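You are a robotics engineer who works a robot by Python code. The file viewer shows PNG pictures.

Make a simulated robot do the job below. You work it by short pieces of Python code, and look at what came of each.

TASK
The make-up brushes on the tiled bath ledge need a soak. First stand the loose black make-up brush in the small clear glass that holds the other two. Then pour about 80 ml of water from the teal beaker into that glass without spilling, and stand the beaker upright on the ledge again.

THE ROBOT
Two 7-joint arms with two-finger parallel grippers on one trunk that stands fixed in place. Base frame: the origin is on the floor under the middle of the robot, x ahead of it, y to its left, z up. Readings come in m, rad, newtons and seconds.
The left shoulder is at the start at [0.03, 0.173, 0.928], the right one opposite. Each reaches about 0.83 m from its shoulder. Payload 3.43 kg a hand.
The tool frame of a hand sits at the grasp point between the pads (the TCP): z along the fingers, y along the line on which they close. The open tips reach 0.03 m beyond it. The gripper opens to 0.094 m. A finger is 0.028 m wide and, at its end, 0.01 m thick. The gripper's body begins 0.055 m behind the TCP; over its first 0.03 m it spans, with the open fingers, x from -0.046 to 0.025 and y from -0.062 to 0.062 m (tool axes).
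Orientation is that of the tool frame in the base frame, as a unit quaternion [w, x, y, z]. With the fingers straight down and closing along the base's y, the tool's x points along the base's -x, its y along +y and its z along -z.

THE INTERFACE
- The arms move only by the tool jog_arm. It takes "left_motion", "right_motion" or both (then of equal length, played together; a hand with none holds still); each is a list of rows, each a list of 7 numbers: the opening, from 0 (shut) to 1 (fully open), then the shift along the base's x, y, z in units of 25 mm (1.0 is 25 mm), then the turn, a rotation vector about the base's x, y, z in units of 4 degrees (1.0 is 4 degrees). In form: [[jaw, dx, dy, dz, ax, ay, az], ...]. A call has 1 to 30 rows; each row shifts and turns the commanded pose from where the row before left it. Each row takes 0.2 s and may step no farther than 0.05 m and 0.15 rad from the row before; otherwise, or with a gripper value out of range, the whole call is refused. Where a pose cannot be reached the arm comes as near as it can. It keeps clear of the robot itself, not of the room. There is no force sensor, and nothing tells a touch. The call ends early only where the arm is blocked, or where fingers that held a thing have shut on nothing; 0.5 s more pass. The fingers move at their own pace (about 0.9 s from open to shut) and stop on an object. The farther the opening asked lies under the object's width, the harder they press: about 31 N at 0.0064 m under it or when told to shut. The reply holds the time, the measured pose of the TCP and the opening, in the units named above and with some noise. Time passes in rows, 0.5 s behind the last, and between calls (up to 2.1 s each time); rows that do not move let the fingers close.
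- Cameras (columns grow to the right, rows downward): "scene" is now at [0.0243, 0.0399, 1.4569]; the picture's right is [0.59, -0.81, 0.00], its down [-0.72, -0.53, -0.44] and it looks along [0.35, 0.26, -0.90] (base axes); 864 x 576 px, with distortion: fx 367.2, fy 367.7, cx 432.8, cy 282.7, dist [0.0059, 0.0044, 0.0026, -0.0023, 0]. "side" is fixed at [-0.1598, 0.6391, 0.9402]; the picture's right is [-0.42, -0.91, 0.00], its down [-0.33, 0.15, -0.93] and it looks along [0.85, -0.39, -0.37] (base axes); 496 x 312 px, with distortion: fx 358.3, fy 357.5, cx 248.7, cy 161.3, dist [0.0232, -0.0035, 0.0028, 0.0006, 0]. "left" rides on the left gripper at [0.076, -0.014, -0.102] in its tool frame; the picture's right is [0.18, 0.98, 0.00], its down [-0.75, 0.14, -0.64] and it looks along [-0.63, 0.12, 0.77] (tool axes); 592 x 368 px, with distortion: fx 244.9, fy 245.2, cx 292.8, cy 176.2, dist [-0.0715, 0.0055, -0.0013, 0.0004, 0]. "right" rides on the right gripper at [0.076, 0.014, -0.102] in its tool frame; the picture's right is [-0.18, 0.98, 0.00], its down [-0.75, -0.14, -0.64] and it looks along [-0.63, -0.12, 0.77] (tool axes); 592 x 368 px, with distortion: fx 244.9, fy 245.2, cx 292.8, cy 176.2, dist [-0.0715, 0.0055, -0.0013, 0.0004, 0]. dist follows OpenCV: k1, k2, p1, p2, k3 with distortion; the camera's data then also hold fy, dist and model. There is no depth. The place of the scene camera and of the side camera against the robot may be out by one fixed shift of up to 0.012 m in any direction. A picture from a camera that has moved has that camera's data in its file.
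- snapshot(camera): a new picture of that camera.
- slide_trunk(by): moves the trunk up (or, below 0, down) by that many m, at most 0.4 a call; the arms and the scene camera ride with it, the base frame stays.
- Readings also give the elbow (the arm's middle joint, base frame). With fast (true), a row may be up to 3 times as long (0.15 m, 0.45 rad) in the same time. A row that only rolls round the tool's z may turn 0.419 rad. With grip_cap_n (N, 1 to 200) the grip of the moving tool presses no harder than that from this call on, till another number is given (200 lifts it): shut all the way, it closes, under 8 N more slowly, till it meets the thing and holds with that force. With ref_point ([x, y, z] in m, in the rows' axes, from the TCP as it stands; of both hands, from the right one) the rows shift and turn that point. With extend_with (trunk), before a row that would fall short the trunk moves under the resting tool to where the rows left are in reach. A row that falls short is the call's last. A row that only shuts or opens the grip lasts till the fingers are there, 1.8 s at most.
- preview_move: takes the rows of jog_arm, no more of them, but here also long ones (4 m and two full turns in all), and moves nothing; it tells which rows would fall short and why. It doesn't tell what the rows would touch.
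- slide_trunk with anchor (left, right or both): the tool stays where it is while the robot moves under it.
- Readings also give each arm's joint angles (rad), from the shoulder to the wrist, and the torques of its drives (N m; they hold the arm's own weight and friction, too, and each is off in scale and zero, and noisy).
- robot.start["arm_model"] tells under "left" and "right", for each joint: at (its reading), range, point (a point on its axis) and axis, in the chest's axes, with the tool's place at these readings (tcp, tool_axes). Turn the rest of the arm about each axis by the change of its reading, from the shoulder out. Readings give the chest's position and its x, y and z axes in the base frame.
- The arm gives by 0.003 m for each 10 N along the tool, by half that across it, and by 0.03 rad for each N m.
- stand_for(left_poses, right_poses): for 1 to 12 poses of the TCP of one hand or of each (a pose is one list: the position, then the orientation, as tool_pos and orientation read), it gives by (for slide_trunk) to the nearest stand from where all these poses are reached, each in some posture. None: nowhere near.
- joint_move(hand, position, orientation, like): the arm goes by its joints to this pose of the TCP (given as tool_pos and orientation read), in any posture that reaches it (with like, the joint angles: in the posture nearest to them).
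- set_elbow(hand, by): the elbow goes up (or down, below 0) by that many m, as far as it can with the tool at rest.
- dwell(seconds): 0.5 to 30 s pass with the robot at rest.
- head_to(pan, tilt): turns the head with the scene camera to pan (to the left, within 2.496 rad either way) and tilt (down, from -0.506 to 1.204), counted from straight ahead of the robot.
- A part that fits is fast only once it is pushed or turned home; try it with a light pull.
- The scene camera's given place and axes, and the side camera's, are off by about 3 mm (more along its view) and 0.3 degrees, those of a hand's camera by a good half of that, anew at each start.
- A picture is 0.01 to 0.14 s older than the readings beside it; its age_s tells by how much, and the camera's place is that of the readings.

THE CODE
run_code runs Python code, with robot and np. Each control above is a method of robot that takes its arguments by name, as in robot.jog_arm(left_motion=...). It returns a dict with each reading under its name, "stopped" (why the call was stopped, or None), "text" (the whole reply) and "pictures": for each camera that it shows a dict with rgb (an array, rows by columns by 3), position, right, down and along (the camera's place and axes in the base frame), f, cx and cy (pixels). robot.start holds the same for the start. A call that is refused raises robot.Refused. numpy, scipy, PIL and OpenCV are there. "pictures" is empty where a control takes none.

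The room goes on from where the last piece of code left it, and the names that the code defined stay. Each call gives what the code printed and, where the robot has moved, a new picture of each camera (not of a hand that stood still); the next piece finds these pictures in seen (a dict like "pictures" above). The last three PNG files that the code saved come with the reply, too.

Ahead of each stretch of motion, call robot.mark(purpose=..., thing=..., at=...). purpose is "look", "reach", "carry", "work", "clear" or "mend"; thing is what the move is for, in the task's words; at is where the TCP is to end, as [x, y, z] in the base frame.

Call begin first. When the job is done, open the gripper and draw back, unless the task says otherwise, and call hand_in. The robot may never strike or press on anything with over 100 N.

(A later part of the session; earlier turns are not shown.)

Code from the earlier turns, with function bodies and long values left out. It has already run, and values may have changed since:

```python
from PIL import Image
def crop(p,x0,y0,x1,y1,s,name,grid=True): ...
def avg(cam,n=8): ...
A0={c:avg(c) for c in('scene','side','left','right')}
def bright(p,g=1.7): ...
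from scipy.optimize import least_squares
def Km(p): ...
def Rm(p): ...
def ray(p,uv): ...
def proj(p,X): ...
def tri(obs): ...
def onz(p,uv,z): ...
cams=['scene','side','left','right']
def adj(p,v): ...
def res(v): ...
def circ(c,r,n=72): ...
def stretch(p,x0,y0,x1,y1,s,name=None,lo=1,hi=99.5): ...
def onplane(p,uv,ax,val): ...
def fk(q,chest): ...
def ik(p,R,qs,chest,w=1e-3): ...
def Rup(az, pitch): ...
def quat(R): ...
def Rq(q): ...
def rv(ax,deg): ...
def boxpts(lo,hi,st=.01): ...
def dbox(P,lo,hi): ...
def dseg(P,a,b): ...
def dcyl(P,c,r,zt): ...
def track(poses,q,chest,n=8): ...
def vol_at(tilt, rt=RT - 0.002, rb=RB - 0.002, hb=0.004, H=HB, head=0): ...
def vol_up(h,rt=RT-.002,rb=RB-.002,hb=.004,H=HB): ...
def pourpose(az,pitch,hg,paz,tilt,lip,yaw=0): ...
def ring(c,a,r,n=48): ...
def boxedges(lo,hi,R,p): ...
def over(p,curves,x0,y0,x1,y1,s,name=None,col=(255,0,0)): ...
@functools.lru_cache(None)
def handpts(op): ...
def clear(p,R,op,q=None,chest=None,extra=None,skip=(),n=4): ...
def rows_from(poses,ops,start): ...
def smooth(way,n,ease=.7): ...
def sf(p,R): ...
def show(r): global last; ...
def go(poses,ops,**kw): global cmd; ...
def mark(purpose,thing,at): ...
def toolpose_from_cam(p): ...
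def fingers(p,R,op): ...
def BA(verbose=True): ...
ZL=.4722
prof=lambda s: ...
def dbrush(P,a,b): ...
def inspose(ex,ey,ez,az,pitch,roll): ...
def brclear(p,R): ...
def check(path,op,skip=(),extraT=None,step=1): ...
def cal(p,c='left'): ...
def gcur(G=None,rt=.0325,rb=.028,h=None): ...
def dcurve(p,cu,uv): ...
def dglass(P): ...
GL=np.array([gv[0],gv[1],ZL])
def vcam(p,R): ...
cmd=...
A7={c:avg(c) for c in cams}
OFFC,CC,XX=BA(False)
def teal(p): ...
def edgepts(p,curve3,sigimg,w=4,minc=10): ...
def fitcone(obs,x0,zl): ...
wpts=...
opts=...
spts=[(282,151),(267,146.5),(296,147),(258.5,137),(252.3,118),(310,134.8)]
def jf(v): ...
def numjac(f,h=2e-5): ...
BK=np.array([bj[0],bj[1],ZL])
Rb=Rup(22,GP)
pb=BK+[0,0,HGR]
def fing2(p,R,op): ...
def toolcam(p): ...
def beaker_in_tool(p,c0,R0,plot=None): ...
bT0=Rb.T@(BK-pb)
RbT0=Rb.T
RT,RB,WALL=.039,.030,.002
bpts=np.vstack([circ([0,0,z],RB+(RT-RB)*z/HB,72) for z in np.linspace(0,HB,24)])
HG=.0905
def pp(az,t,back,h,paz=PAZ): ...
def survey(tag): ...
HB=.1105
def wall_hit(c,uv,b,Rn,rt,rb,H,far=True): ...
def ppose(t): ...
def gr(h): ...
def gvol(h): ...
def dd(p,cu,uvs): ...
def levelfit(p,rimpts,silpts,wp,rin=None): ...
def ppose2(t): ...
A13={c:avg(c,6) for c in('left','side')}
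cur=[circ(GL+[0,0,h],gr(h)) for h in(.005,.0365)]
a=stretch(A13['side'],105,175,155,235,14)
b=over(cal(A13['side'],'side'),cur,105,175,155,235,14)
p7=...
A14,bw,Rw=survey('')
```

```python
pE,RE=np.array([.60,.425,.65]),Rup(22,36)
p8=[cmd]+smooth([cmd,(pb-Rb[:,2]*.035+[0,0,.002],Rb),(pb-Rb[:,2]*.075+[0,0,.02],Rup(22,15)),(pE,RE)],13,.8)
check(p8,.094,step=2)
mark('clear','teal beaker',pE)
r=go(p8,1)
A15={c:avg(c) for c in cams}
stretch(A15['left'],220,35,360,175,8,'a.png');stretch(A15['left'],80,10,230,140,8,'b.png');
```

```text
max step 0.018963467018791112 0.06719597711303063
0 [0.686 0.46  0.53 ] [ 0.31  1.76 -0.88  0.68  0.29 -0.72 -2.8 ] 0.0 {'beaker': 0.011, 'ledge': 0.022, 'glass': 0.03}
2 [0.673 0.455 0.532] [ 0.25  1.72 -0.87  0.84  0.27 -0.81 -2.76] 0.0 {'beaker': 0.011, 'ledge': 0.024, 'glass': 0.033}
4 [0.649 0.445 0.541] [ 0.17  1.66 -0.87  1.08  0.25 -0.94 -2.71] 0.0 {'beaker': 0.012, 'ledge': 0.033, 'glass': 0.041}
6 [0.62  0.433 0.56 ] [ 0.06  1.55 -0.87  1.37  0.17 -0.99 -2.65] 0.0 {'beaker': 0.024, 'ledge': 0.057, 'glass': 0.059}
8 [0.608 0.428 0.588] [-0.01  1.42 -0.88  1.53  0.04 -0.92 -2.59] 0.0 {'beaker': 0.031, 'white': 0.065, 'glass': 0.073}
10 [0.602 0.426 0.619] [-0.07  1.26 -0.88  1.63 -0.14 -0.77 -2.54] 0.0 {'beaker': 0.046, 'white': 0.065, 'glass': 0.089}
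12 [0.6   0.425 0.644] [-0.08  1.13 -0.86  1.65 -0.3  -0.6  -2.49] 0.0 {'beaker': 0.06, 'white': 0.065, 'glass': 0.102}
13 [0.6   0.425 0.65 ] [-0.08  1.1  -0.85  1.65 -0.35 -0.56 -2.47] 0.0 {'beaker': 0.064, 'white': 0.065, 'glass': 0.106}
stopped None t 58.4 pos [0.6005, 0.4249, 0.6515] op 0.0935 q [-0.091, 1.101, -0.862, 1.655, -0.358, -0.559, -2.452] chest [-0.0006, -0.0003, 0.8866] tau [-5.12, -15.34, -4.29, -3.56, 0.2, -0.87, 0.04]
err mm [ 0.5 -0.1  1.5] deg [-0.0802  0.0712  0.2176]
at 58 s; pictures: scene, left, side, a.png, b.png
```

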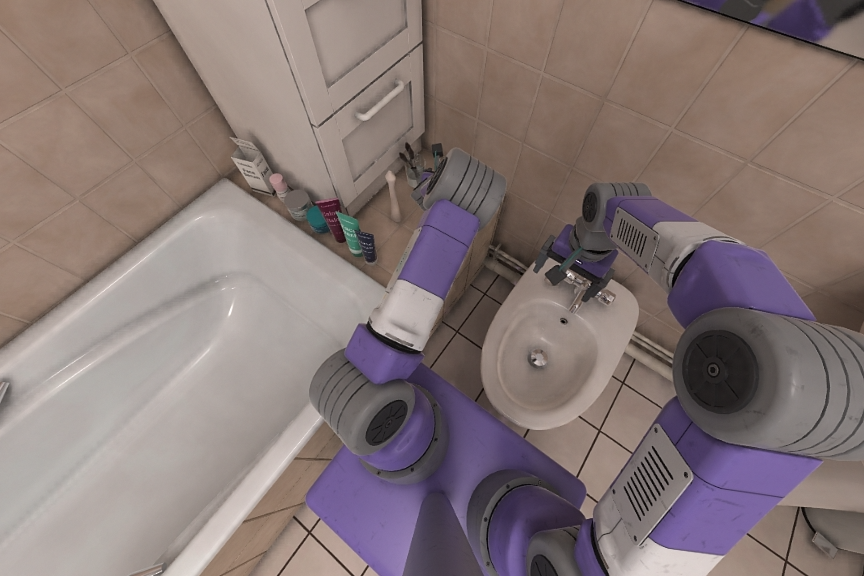

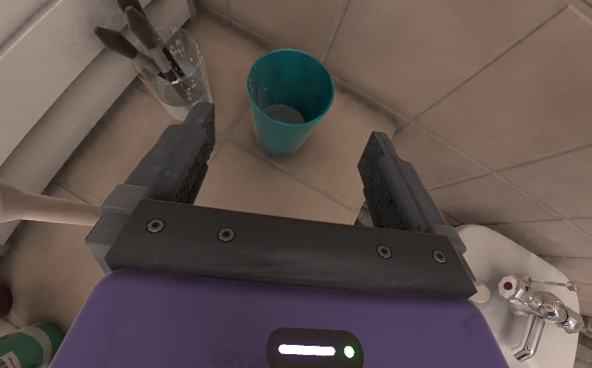

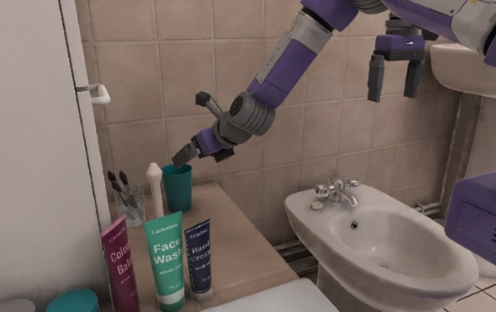

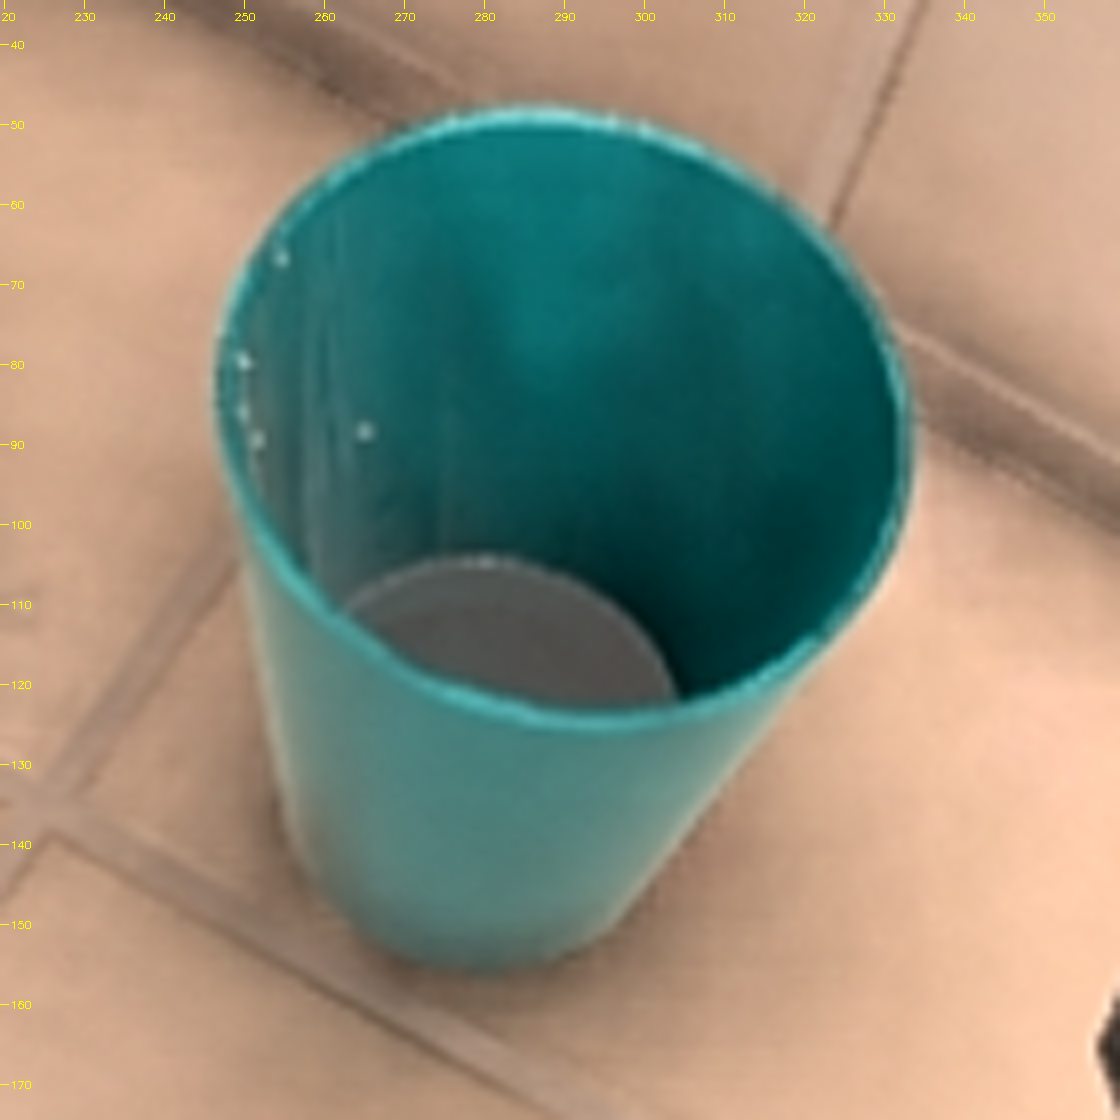

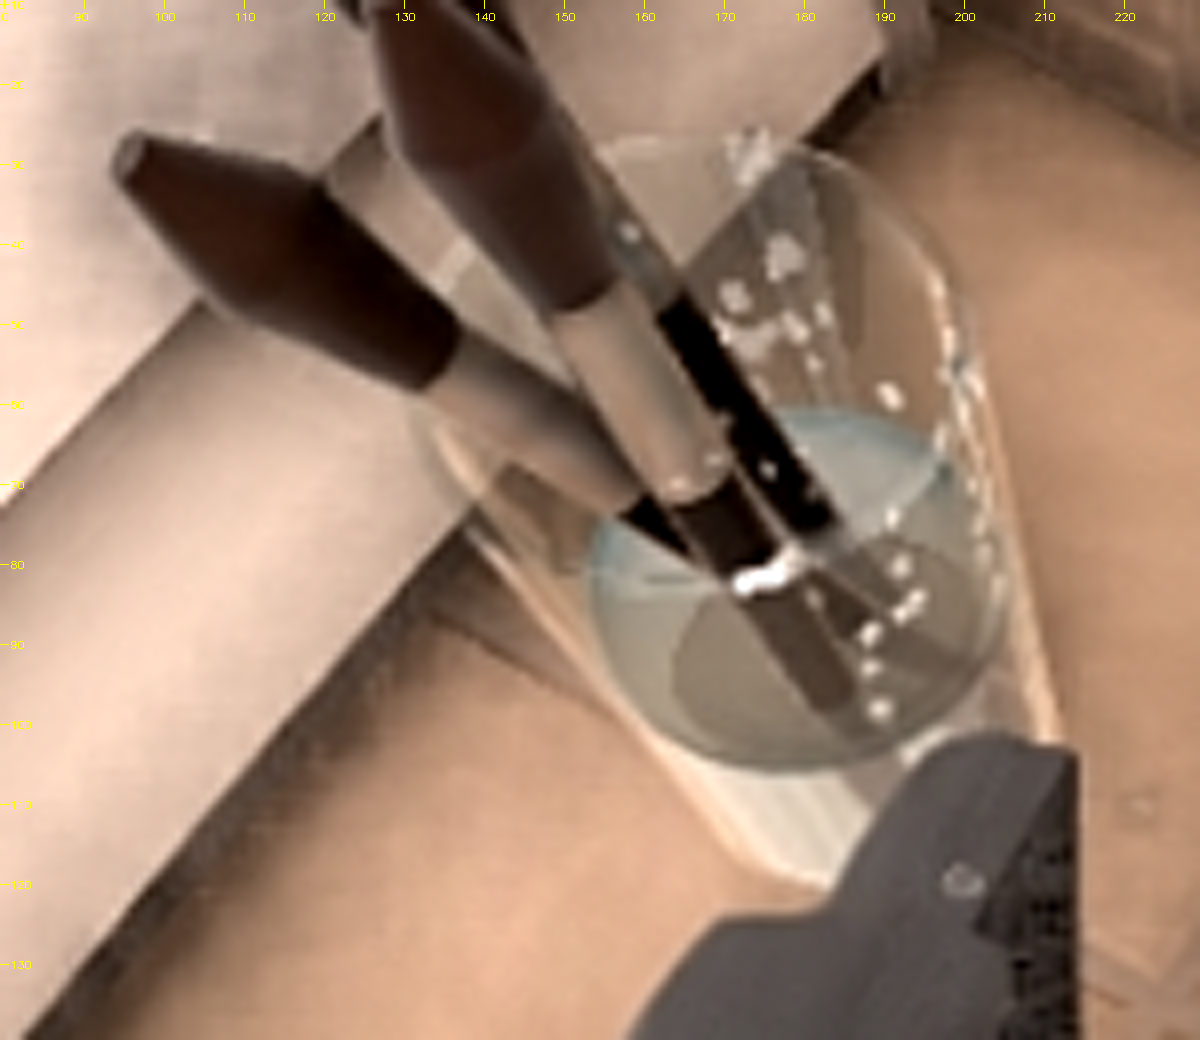

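```python
def blevel(p,op_,sp_,wp_):
    def f(v):
        c=adj(cal(p),np.r_[v[:3],0,0,0]);T=circ(BK+[0,0,HB],RT,240);B=circ(BK,RB,240)
        return np.r_[dd(c,T,op_),dd(c,np.vstack([T,B]),sp_),dd(c,circ(BK+[0,0,v[3]],RB+(RT-RB)*v[3]/HB-WALL,240),wp_),v[:3]/.003]
    s=least_squares(f,[0,0,0,.03],jac=numjac(f));print(s.x*1e3,s.fun.round(1));return s.x[3]
h0=blevel(A7['left'],opts,spts,wpts)
h1=blevel(A15['left'],[(287,47.6),(246,83),(333.8,89),(293,125.9),(260,56.5),(318,58.7),(272,121.3),(314,121.9),(328,108.5),(250,69)],[(280,155.9),(266,152.3),(295,150.5),(256,139),(306,137.3)],[(263,110.3),(270,105.8),(280,103.8),(290,106),(298,111),(304,120)])
print(h0,h1,vol_up(h0,RT-WALL,RB-WALL,.004,HB),vol_up(h1,RT-WALL,RB-WALL,.004,HB),vol_up(h0,RT-WALL,RB-WALL,.004,HB)-vol_up(h1,RT-WALL,RB-WALL,.004,HB))
v=levelfit(A14['left'],[(72,17.5),(110,21.5),(131,38),(50,78),(78,72.5)],[(0,103),(35,143),(60,172),(81,193.5),(104,198.5),(135,191),(159.5,162),(150,120),(140,77)],[(105,93.5),(128,97),(145,118),(130,140),(105,151.5),(75,156.5),(48,151),(36.5,135),(42,120),(58,108)])
v=levelfit(A15['left'],[(168,26),(186,30),(197,41),(130.3,60),(137,73),(160,84.3),(180,81.5)],[(150,89),(165,108),(174,118),(183,121),(208,80),(212,100)],[(182,60.3),(195,63.7),(205,82),(200,95),(190,103),(177,106),(162,101.5),(152.5,83),(156,73)])
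A16={c:avg(c) for c in('side','scene')}
a=crop(bright(A0['side'],1.4),0,130,280,312,3,'/tmp/t.jpg');b=crop(bright(A16['side'],1.4),0,130,280,312,3,'/tmp/t.jpg');Image.fromarray(np.vstack([a,b])).save('a.png')
```

```text
[ 1.6059  0.2671 -4.405  50.3247] [-0.4  0.2  0.   0.1 -0.1 -0.3 -0.1 -0.1  0.2  0.1 -0.2 -0.2  0.3 -0.1 -0.  -0.7 -0.  -0.3 -0.8 -0.3 -0.4  0.1  0.3  0.  -0.1 -0.1  0.1  0.1  0.   0.2  0.5
  0.1 -1.5]
[ 0.8639  0.3679 -4.2384 25.5085] [-0.8 -0.4  0.  -0.3 -0.  -0.8 -0.8 -0.5  0.6  0.3  0.4 -0.1 -0.  -0.4 -0.1  0.4  0.3 -0.  -0.1 -0.3 -0.2  0.3  0.1 -1.4]
0.05032469500771397 0.02550853702991027 133.01489482567595 57.63797351509868 75.37692131057727
[ 0.821  -1.0749  0.5668 42.0022  0.7059] [ 0.5 -0.2 -0.5 -0.2 -0.2 -1.5 -0.7 -0.3  0.7  1.3  0.8 -0.4 -0.1 -0.2 -0.5 -0.5 -0.1 -0.4  0.4  0.3  0.  -0.2 -0.1  1.2  0.3 -0.4  0.2] ml 94.70393315025181
[-1.3205 -2.149   1.5704 43.5464  0.5357] [-0.3 -0.2  1.  -0.   0.4 -0.5 -0.6  0.7  0.6  0.5  1.  -0.2 -0.2 -0.  -0.3  0.9  0.7 -0.1 -0.7 -0.7 -0.1  0.1 -0.4 -0.7  0.5] ml 98.89442285858428
at 58 s; pictures: a.png
```

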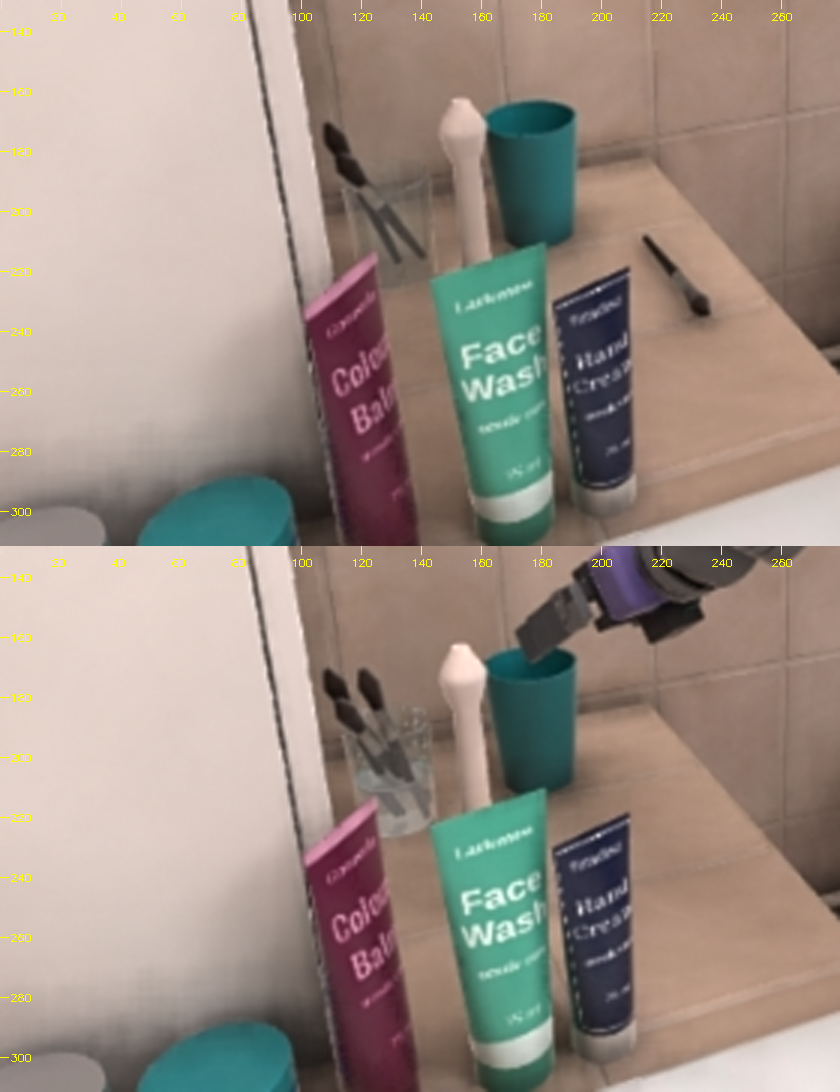

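```python
for RT,RB,HB in[(.0395,.0305,.111),(.040,.031,.111),(.040,.031,.110),(.040,.030,.110)]:
    h0=blevel(A7['left'],opts,spts,wpts)
    h1=blevel(A15['left'],[(287,47.6),(246,83),(333.8,89),(293,125.9),(260,56.5),(318,58.7),(272,121.3),(314,121.9),(328,108.5),(250,69)],[(280,155.9),(266,152.3),(295,150.5),(256,139),(306,137.3)],[(263,110.3),(270,105.8),(280,103.8),(290,106),(298,111),(304,120)])
    print('==',RT,RB,HB,round(vol_up(h0,RT-WALL,RB-WALL,.004,HB)-vol_up(h1,RT-WALL,RB-WALL,.004,HB),1))
c=adj(cal(A14['left']),[.00082,-.00107,.00057,0,0,0])
cur=[]
for k in('b1','b2','b3'):
    a,b=XX[k+'end'],XX[k+'tip']
    for h in(.036,.042):
        P=a+(b-a)*(ZL+h-a[2])/(b[2]-a[2]);cur.append(circ(P,.0041))
a=over(c,cur+[circ(GL+[0,0,.005],gr(.005))],30,85,170,205,6);b=stretch(c,30,85,170,205,6);Image.fromarray(np.hstack([a,b])).save('a.png')
print('brush displacement ml',3*np.pi*(prof(np.linspace(0,.038,50))**2).mean()*.038*1e6)
```

```text
[ 0.5033 -0.0106 -1.9448 49.9291] [-0.3  0.2  0.1  0.1 -0.  -0.3 -0.   0.   0.2  0.2 -0.2 -0.1  0.4 -0.1 -0.  -0.6  0.  -0.2 -0.7 -0.2 -0.3  0.1  0.3  0.  -0.2 -0.1  0.1  0.1  0.1  0.2  0.2
 -0.  -0.6]
[-0.3727  0.0095 -1.9692 24.8252] [-0.6 -0.3  0.2 -0.2  0.1 -0.7 -0.7 -0.4  0.7  0.4  0.4 -0.1  0.1 -0.3  0.   0.5  0.3 -0.  -0.1 -0.3 -0.2 -0.1  0.  -0.7]
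== 0.0395 0.0305 0.111 78.4
[-0.5682 -0.2825 -0.0038 49.1037] [-0.3  0.3  0.2  0.2  0.1 -0.2  0.1  0.1  0.3  0.3 -0.1 -0.1  0.4 -0.2 -0.1 -0.6  0.  -0.1 -0.7 -0.1 -0.3  0.1  0.2 -0.  -0.2 -0.2  0.1  0.1  0.1  0.3 -0.2
 -0.1 -0. ]
[-1.569  -0.3431 -0.2027 23.7456] [-0.5 -0.2  0.3 -0.   0.3 -0.6 -0.6 -0.3  0.9  0.6  0.3 -0.2  0.1 -0.2  0.1  0.5  0.3 -0.1 -0.1 -0.3 -0.2 -0.5 -0.1 -0.1]
== 0.04 0.031 0.111 81.4
[-0.5175 -0.2735 -1.0231 48.2467] [-0.3  0.4  0.2  0.3  0.1 -0.3  0.1  0.2  0.3  0.3 -0.2 -0.1  0.4 -0.4 -0.3 -0.7 -0.  -0.1 -0.7 -0.2 -0.3  0.1  0.2 -0.  -0.2 -0.2  0.1  0.1  0.1  0.3 -0.2
 -0.1 -0.3]
[-1.5083 -0.3339 -1.1745 22.9651] [-0.6 -0.1  0.3  0.   0.2 -0.7 -0.5 -0.2  0.9  0.6  0.1 -0.4  0.  -0.2  0.1  0.5  0.3 -0.1 -0.1 -0.3 -0.2 -0.5 -0.1 -0.4]
== 0.04 0.031 0.11 80.9
[ 0.0521 -0.1451 -1.6657 49.5835] [-0.4  0.6  0.2  0.7  0.1 -0.3  0.6  0.5  0.6  0.5 -0.2 -0.1  0.4 -0.9 -0.8 -1.3 -0.6 -0.4 -0.9 -0.3 -0.4  0.1  0.3  0.1 -0.1 -0.1  0.1  0.  -0.   0.1  0.
 -0.  -0.6]
[-0.8919 -0.1528 -1.8123 24.6617] [-0.6  0.1  0.4  0.4  0.2 -0.7 -0.2  0.1  1.1  0.7 -0.3 -0.8 -0.5 -0.8 -0.3  0.4  0.3  0.  -0.  -0.3 -0.3 -0.3 -0.1 -0.6]
== 0.04 0.03 0.11 77.1
brush displacement ml 4.4539428852136655
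at 58 s; pictures: a.png
```

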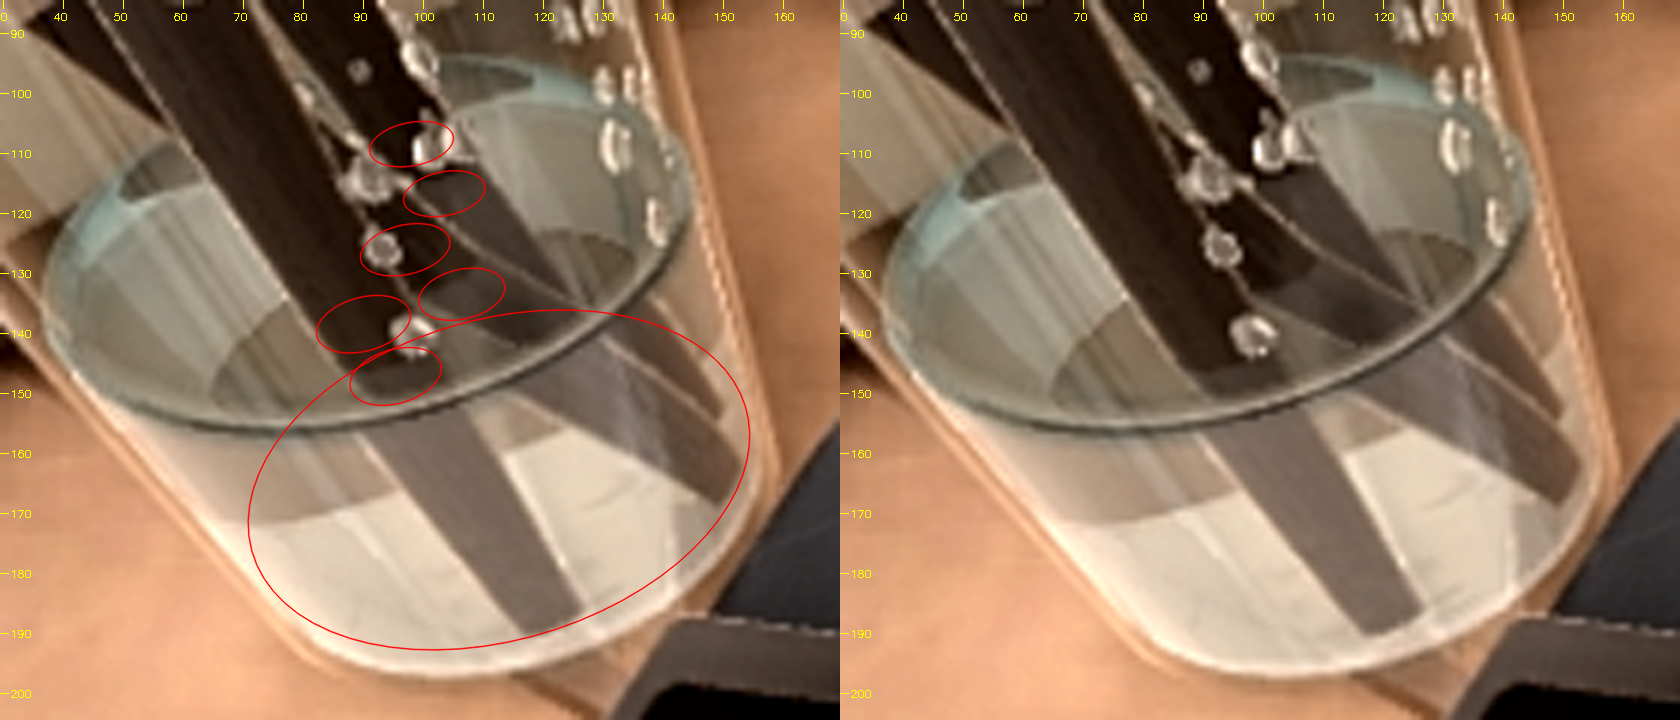

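Request:
hand_in()

```text
Handed in.
```

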